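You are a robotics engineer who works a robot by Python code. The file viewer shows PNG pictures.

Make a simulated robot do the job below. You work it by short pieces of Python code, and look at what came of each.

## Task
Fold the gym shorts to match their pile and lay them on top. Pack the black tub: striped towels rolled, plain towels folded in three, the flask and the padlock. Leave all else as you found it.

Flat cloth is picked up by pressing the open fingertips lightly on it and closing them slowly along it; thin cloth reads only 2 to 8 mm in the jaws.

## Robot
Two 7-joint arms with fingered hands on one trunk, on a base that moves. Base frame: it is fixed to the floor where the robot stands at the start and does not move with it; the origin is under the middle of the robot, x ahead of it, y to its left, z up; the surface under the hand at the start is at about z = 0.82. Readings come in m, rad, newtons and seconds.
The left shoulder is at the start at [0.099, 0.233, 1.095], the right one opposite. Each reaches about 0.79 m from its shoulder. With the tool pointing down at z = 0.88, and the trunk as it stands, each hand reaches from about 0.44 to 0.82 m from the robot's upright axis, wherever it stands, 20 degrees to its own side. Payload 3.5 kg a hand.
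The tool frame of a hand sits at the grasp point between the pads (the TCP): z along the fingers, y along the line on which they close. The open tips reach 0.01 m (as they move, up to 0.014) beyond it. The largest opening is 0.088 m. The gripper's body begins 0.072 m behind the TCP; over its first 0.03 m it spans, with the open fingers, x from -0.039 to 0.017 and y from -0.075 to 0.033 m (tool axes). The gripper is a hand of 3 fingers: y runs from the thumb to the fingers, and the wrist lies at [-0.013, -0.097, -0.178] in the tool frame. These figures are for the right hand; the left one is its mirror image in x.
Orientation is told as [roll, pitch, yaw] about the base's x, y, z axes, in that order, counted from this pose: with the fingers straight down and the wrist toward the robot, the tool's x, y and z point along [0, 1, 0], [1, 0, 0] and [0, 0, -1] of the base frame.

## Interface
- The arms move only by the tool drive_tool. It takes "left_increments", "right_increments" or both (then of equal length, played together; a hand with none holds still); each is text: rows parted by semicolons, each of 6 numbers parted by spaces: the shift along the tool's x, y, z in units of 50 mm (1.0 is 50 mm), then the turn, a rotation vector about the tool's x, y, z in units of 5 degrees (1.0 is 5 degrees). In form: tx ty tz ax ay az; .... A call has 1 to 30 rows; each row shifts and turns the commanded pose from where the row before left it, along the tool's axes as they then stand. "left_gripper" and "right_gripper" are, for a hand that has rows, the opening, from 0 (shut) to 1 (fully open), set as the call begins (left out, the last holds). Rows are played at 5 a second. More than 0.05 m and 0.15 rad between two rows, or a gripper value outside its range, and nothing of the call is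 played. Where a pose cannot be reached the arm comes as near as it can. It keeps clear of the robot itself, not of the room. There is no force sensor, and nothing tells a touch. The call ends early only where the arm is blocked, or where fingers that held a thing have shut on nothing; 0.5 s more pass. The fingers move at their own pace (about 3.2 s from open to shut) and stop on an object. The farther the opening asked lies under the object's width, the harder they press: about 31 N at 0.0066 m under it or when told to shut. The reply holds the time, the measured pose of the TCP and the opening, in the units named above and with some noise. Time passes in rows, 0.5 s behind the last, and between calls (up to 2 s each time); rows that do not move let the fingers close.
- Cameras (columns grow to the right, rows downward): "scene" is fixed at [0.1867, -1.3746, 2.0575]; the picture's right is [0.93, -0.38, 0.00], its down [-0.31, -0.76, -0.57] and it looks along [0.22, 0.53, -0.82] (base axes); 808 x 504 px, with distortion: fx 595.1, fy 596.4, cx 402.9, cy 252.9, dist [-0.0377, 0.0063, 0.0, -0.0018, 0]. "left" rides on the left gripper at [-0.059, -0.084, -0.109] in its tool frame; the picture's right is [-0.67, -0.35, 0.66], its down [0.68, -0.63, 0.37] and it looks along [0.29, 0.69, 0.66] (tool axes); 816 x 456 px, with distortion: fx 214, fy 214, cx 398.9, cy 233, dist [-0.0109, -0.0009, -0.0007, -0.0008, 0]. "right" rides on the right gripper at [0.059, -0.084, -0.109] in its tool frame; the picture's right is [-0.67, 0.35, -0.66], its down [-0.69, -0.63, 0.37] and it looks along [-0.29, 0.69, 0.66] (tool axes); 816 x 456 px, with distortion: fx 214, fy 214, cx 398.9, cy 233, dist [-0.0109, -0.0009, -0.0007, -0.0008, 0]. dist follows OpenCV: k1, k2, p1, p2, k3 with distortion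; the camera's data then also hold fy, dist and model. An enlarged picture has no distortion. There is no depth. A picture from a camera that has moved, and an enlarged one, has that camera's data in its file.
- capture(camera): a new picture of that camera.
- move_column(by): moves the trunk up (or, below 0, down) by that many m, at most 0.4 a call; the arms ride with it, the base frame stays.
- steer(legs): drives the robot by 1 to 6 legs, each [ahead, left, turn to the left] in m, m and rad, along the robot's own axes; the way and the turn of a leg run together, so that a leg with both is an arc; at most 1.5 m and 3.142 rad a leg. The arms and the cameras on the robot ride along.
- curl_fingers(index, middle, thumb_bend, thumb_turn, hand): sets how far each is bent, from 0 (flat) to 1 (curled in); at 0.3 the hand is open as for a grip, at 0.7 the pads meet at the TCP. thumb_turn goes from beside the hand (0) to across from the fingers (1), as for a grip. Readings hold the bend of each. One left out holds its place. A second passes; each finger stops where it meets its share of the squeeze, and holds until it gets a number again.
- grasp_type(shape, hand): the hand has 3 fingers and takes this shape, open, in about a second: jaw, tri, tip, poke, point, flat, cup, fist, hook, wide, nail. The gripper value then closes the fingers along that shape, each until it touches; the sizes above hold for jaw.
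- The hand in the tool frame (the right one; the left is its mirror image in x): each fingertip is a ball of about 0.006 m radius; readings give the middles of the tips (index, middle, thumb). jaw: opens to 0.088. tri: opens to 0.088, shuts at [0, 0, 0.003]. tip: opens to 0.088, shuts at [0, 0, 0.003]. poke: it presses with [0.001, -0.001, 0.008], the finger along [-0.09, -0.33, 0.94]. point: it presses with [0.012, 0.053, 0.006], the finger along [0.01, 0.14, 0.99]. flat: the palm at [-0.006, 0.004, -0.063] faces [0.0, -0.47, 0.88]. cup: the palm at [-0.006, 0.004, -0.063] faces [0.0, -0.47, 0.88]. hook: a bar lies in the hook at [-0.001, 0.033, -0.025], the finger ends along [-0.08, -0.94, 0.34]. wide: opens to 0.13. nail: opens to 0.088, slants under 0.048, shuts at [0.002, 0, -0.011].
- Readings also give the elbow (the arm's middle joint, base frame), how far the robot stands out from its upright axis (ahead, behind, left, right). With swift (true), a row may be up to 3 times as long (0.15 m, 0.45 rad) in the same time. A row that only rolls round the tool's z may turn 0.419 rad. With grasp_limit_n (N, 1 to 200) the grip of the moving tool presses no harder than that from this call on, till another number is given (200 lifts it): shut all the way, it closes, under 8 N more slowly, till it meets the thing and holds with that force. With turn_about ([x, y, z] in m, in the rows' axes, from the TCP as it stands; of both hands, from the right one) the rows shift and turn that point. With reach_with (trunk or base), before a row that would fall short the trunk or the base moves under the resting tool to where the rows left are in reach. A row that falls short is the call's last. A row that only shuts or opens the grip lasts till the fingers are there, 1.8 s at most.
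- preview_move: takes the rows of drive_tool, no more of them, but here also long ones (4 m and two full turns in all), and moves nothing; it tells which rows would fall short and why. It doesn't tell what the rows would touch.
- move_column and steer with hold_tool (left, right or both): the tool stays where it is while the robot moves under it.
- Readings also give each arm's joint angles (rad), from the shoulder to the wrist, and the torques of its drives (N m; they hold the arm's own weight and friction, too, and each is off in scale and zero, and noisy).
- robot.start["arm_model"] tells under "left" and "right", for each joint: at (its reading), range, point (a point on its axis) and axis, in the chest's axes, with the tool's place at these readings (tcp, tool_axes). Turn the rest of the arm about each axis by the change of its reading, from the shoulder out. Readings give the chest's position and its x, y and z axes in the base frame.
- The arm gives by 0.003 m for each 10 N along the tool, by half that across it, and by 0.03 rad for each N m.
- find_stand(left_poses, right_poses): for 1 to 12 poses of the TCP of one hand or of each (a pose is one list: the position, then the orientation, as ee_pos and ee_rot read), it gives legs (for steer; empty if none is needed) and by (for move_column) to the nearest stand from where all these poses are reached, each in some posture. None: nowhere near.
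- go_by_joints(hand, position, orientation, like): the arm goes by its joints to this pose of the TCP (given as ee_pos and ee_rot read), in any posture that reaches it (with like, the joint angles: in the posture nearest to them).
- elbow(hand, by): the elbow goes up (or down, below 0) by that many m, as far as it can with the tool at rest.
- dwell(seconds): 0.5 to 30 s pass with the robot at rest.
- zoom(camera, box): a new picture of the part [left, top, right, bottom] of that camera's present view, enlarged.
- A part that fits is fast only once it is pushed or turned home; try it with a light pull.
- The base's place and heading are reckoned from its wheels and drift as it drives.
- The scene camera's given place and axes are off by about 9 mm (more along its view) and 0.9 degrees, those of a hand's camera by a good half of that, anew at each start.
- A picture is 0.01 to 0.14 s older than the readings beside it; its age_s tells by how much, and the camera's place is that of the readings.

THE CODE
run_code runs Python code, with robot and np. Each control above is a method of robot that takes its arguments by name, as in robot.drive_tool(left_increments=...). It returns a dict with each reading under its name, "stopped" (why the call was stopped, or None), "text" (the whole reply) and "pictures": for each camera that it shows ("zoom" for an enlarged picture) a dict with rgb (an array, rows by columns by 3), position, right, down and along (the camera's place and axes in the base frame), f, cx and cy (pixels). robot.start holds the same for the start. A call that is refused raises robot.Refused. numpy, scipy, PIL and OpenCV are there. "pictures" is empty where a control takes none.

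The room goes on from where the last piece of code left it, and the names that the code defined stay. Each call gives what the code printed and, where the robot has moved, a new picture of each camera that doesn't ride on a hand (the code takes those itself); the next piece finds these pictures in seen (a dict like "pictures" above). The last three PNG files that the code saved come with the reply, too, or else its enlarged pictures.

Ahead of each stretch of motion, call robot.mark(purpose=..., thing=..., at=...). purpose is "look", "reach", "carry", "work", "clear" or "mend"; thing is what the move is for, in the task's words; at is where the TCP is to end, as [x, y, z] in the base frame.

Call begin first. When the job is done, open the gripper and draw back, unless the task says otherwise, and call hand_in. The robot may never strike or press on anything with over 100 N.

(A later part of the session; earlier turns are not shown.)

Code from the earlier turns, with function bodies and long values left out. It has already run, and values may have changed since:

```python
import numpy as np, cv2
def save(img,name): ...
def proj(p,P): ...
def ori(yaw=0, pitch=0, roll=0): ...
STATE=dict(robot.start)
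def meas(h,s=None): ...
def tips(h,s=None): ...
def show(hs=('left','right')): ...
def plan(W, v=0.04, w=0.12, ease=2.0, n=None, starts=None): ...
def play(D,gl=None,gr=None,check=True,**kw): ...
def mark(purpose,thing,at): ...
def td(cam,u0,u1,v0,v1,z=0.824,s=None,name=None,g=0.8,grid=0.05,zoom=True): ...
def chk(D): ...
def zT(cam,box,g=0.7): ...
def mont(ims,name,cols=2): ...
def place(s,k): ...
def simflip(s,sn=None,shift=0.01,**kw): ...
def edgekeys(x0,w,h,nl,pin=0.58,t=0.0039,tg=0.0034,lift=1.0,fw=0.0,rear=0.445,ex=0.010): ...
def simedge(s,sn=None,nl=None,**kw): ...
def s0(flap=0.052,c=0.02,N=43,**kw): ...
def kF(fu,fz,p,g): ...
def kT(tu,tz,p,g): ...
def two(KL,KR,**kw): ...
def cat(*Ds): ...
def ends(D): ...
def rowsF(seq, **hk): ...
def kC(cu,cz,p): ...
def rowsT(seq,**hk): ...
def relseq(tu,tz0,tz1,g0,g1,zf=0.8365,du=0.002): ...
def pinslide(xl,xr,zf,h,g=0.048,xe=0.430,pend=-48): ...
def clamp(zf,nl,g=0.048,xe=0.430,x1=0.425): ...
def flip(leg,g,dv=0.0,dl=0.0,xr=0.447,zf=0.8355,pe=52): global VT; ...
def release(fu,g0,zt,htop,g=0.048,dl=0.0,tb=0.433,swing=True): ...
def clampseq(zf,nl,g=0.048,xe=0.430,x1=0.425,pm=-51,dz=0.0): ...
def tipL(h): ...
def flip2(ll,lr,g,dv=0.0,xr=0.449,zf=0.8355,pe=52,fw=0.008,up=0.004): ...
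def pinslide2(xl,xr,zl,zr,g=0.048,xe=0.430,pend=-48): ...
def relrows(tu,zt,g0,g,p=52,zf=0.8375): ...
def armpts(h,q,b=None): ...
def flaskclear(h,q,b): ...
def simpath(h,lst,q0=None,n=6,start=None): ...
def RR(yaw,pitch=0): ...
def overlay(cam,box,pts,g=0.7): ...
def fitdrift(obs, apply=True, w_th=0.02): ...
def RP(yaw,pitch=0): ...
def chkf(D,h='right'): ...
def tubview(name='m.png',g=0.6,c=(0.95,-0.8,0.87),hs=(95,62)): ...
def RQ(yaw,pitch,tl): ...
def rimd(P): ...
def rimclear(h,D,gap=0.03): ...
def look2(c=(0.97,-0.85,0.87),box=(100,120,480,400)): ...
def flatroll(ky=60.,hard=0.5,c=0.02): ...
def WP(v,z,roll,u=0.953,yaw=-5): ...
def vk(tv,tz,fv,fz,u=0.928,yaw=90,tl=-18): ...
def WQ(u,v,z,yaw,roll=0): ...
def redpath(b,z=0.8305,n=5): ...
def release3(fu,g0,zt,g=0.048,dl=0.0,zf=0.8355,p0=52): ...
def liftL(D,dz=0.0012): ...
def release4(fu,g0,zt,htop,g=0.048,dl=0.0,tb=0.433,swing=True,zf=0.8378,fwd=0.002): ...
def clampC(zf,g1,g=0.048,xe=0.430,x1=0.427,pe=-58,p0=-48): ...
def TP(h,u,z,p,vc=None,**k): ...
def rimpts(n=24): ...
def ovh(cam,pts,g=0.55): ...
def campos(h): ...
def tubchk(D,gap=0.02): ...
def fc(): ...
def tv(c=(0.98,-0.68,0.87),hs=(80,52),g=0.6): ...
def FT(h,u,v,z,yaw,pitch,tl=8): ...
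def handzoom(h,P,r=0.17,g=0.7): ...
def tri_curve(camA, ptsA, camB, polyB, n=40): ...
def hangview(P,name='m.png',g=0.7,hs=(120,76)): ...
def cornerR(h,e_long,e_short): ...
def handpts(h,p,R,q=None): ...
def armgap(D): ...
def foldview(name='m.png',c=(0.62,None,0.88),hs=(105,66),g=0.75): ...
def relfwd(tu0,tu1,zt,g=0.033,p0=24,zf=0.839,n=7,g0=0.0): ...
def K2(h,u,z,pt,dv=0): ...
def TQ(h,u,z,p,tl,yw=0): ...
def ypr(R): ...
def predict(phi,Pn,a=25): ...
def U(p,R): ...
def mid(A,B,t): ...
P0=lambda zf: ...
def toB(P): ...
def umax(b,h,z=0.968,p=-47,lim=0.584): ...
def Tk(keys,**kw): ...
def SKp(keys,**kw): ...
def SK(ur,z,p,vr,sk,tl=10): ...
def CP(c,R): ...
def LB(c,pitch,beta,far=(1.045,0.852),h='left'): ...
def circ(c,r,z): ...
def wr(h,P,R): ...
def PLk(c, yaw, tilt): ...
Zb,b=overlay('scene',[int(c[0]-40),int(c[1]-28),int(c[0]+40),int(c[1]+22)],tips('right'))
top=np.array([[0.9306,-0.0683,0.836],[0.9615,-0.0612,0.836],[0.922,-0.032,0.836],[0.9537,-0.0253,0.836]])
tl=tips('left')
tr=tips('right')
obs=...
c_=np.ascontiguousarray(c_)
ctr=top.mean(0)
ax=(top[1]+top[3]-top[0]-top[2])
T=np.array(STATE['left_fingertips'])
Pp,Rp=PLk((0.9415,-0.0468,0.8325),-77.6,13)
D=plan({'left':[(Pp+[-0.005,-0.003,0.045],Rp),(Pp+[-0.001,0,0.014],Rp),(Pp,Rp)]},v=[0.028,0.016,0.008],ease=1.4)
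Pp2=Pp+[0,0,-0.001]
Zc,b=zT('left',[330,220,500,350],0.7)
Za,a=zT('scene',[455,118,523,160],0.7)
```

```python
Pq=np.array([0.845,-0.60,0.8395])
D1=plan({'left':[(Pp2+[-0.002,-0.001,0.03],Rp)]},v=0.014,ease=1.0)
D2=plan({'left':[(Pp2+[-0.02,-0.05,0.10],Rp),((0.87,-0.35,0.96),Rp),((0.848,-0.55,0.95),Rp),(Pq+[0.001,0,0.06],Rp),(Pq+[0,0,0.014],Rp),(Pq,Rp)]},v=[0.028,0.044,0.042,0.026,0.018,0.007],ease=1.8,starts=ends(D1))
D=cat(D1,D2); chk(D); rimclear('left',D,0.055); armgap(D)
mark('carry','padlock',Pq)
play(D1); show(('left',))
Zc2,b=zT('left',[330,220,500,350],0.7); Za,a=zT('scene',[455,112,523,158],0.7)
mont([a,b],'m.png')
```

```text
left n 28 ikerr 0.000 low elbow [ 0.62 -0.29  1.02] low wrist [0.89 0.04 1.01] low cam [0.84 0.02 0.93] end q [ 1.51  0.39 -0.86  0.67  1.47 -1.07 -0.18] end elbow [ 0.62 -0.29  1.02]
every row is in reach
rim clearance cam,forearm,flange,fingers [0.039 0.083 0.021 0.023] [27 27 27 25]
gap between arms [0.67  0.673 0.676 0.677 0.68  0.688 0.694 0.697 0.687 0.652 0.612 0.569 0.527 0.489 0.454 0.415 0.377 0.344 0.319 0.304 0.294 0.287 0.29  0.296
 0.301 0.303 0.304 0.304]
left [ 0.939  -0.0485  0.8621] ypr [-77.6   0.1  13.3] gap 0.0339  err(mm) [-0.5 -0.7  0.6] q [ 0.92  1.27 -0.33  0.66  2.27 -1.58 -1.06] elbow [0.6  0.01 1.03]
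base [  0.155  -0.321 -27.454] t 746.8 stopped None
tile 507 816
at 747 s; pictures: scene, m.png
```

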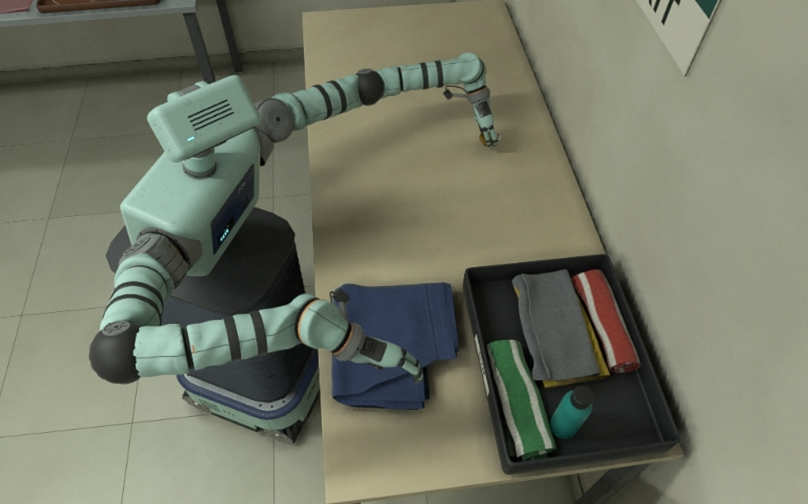

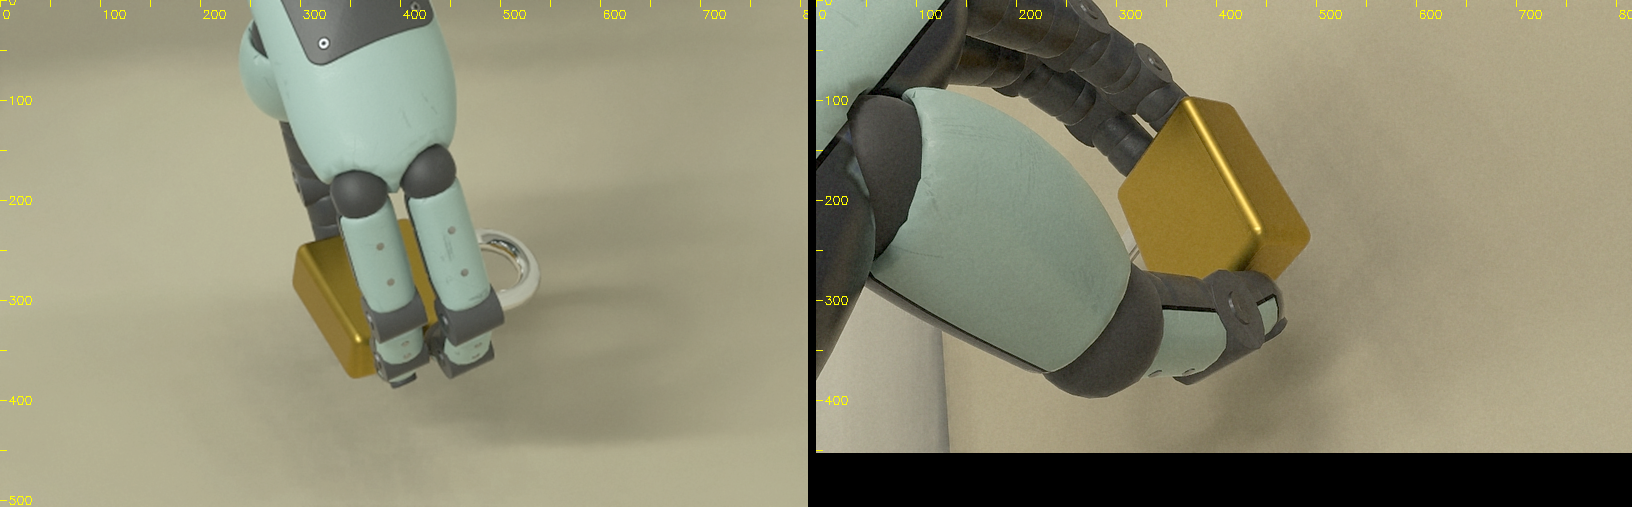

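```python
Pq=np.array([0.845,-0.60,0.8385])
D2=plan({'left':[(Pp2+[-0.02,-0.05,0.10],Rp),((0.87,-0.35,0.96),Rp),((0.848,-0.55,0.95),Rp),(Pq+[0.001,0,0.06],Rp),(Pq+[0,0,0.014],Rp),(Pq,Rp)]},v=[0.028,0.044,0.042,0.026,0.018,0.007],ease=1.8)
play(D2); show(('left',)); print(tips('left').round(4))
Zc2,b=zT('left',[300,200,540,380],0.55); Za,a=zT('scene',[460,270,550,350],0.55)
mont([a,b],'m.png')
```

```text
left [ 0.8456 -0.6003  0.8388] ypr [-77.6   0.2  13. ] gap 0.0336  err(mm) [ 0.6 -0.3  0.3] q [ 1.49  0.41 -0.84  0.72  1.44 -1.1  -0.15] elbow [ 0.62 -0.28  1.02]
base [  0.155  -0.321 -27.454] t 752.7 stopped None
[[ 0.8459 -0.6237  0.8342]
 [ 0.8603 -0.6212  0.8377]
 [ 0.8418 -0.5766  0.8374]]
tile 507 816
at 753 s; pictures: scene, m.png
```

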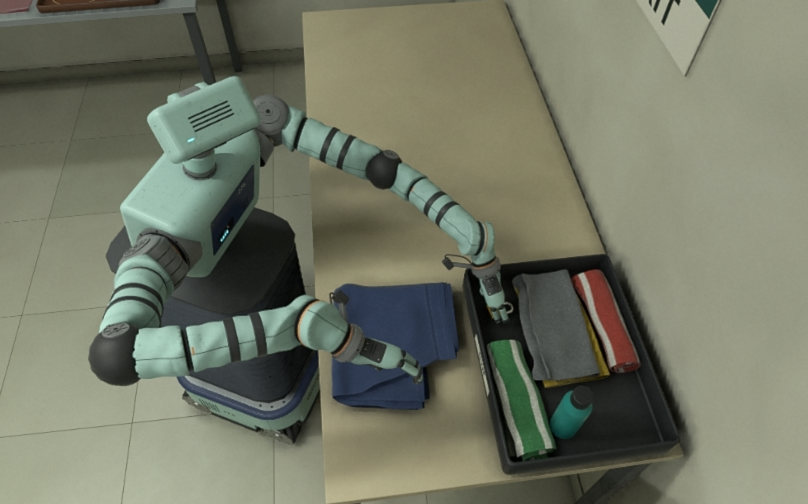

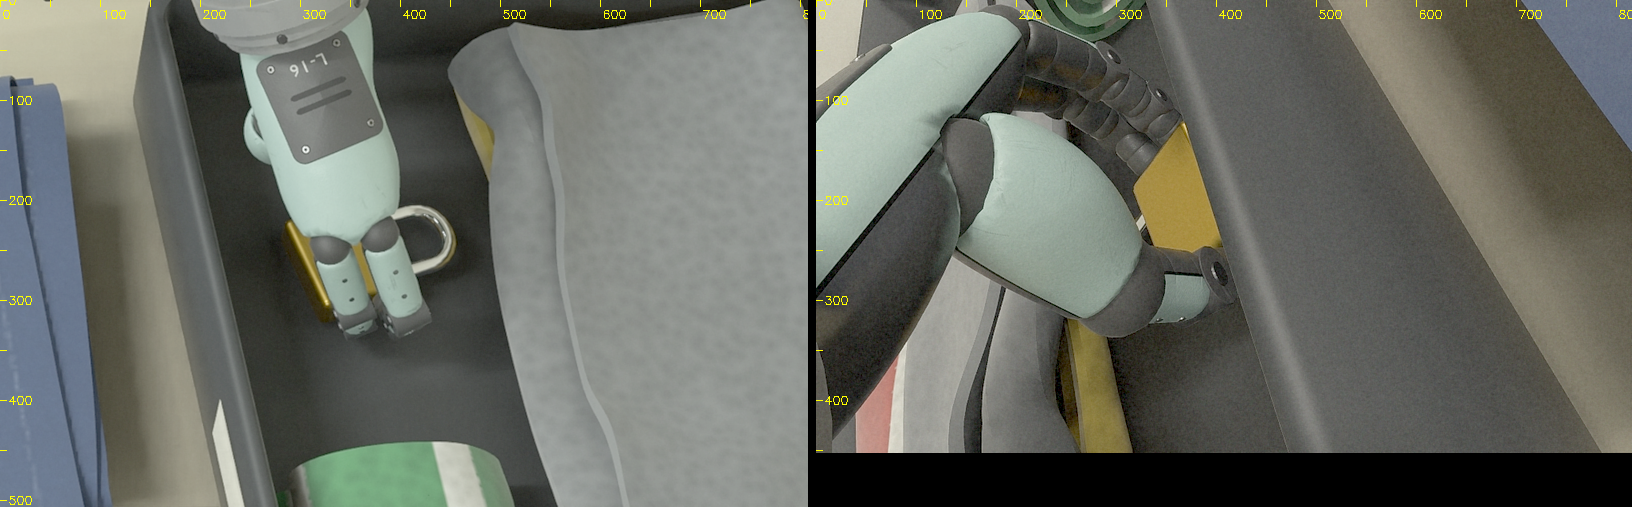

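```python
mark('clear','padlock',(0.70,-0.43,1.04))
play({'left':[(Pq+[0,0,-0.0005],Rp)]*5},gl=0.056/0.088); show(('left',))
D=plan({'left':[(Pq+[0,0,0.05],Rp),((0.835,-0.585,0.96),Rp),((0.70,-0.43,1.04),ori(-45,-10,-3))]},v=[0.018,0.03,0.04],ease=1.6); chk(D); rimclear('left',D,0.056); armgap(D)
play(D); show()
Za,a=zT('scene',[455,245,695,485],0.6); save(a,'m.png')
td('scene',0.42,1.18,-1.0,-0.46,z=0.85,s=1300,g=0.65,name='t0.png');
```

```text
left [ 0.8452 -0.6006  0.8381] ypr [-77.6   0.2  13. ] gap 0.0548  err(mm) [ 0.2 -0.6  0.1] q [ 1.49  0.4  -0.84  0.72  1.44 -1.1  -0.15] elbow [ 0.62 -0.28  1.02]
base [  0.155  -0.321 -27.454] t 754.8 stopped None
left n 13 ikerr 0.000 low elbow [ 0.62 -0.29  1.02] low wrist [ 0.8  -0.51  1.02] low cam [ 0.75 -0.54  0.93] end q [ 1.42  1.23 -0.71  2.11  1.65 -1.59  1.39] end elbow [ 0.64 -0.05  1.1 ]
every row is in reach
rim clearance cam,forearm,flange,fingers [0.04  0.085 0.023 0.023] [0 0 0 0]
gap between arms [0.305 0.302 0.296 0.29  0.286 0.28  0.272 0.265 0.261 0.264 0.274 0.291 0.298]
left [ 0.7    -0.4314  1.04  ] ypr [-45.1  -9.9  -2.9] gap 0.0551  err(mm) [-0.  -1.4  0. ] q [ 1.45  1.25 -0.75  2.12  1.65 -1.56  1.39] elbow [ 0.63 -0.05  1.11]
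right [ 0.5866 -0.8256  1.066 ] ypr [-27.1 -14.    5.8] gap 0.0632  q [ 2.41  1.43 -2.05  1.86  1.56 -0.86  1.34] elbow [ 0.17 -0.83  1.25]
base [  0.155  -0.321 -27.454] t 758.6 stopped None
at 759 s; pictures: scene, m.png, t0.png
```

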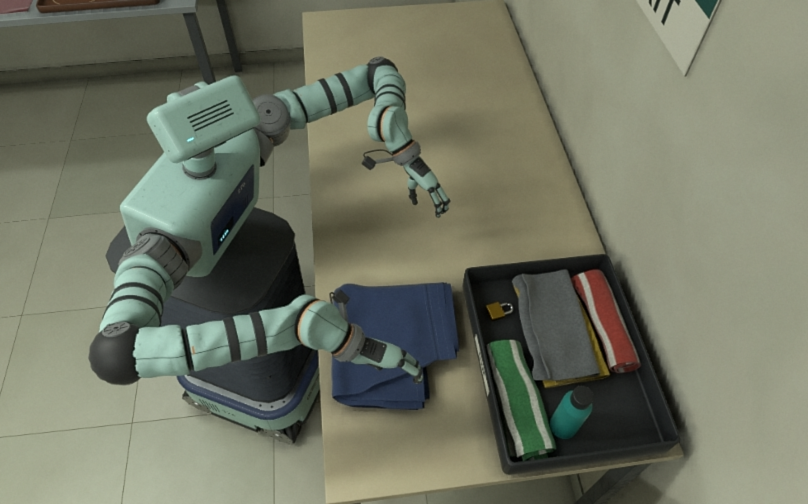

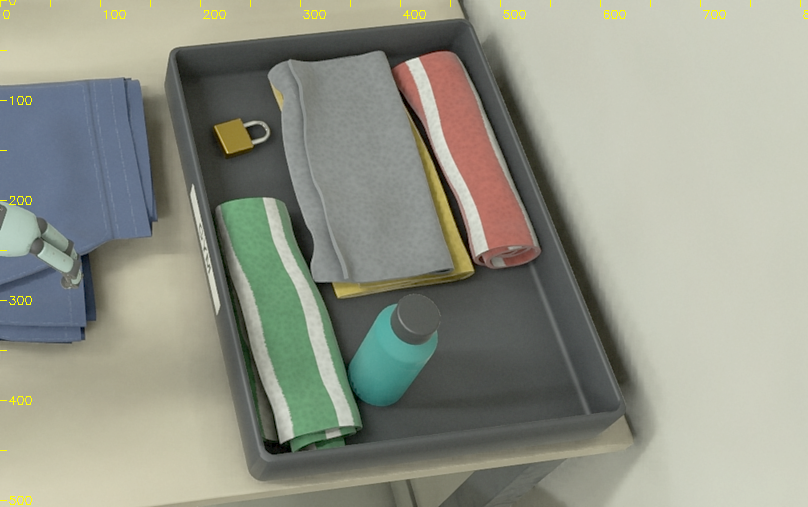

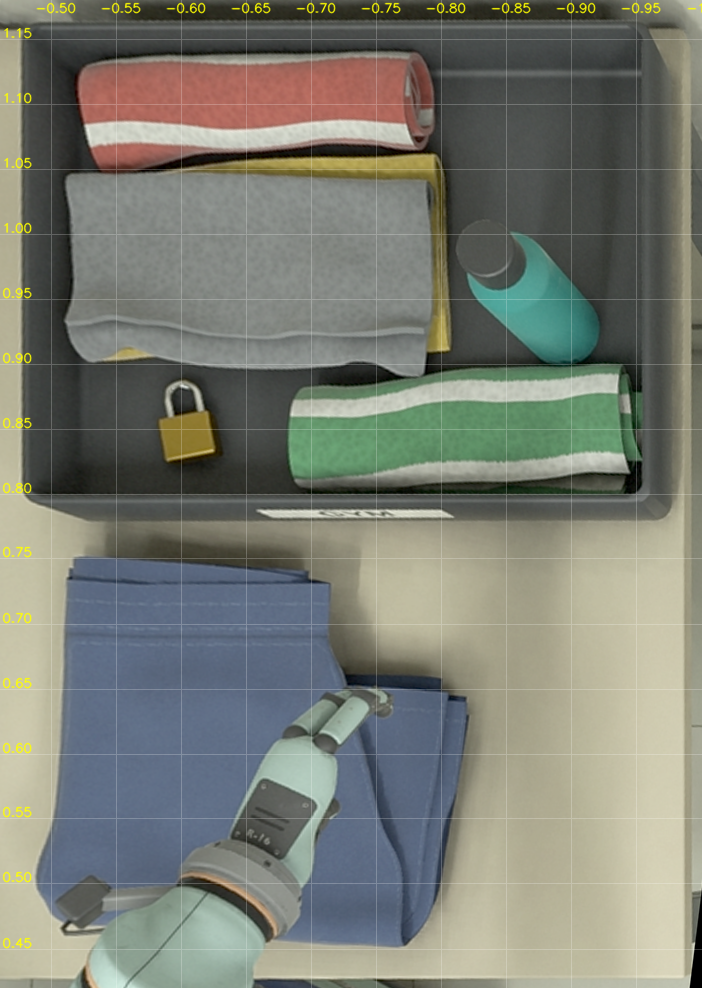

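```python
S0=robot.start['pictures']['scene']['rgb']; S1=robot.capture(camera='scene')['pictures']['scene']['rgb']
mont([S0,S1],'m.png')
_,a=handzoom('right',(0.6,-0.66,0.86),r=0.17,g=0.65); _,b=handzoom('left',(0.96,-0.72,0.85),r=0.2,g=0.55)
_,c=zT('scene',[320,275,470,420],0.65); _,d=handzoom('left',(0.6,-0.62,0.86),r=0.17,g=0.65)
mont([a,b,c,d],'m2.png')
```

```text
tile 504 816
tile 507 816
at 759 s; pictures: m.png, m2.png
```

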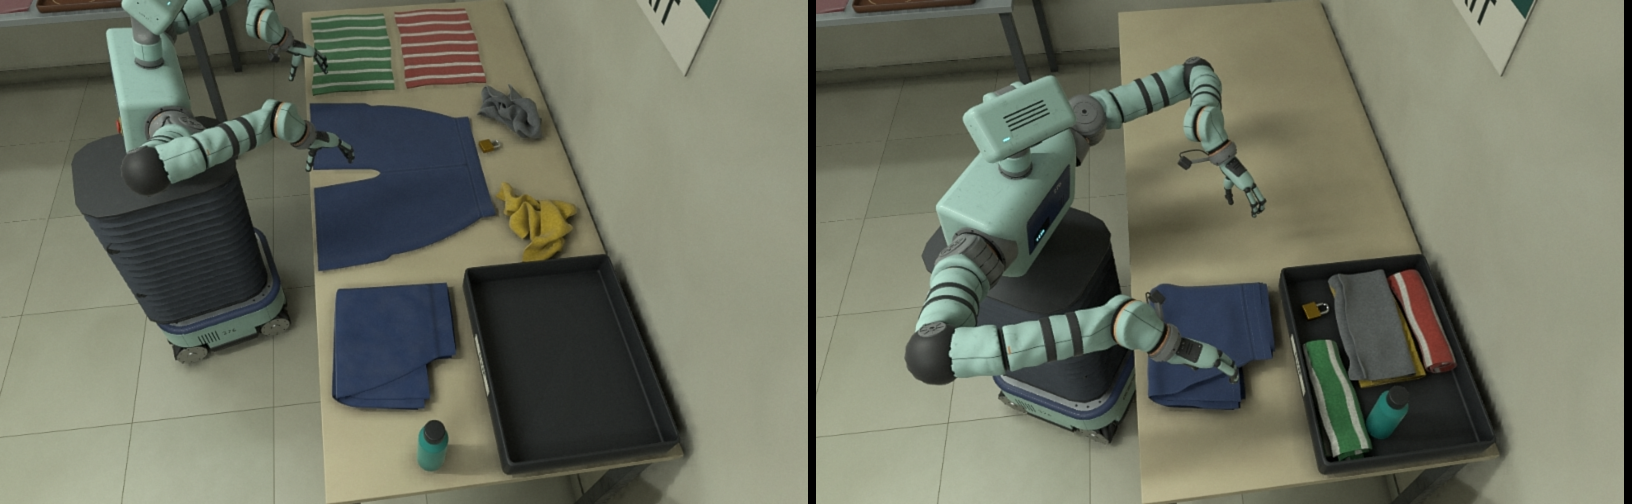

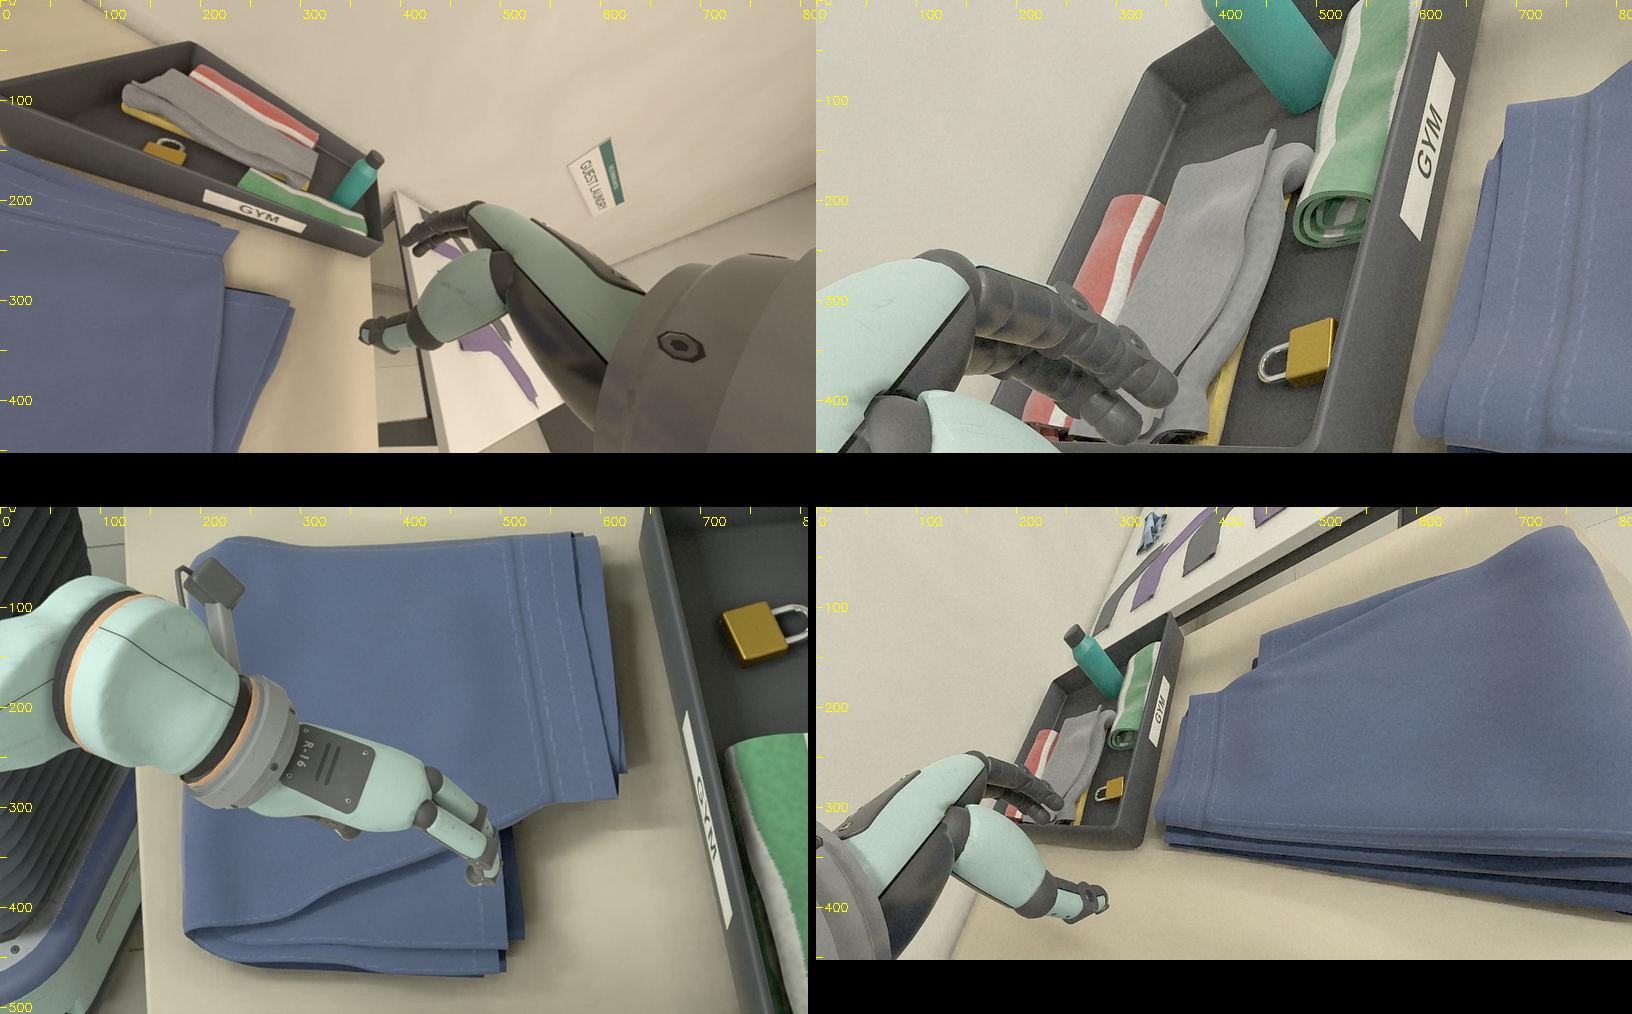

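Request:
hand_in()

```text
Handed in.
```

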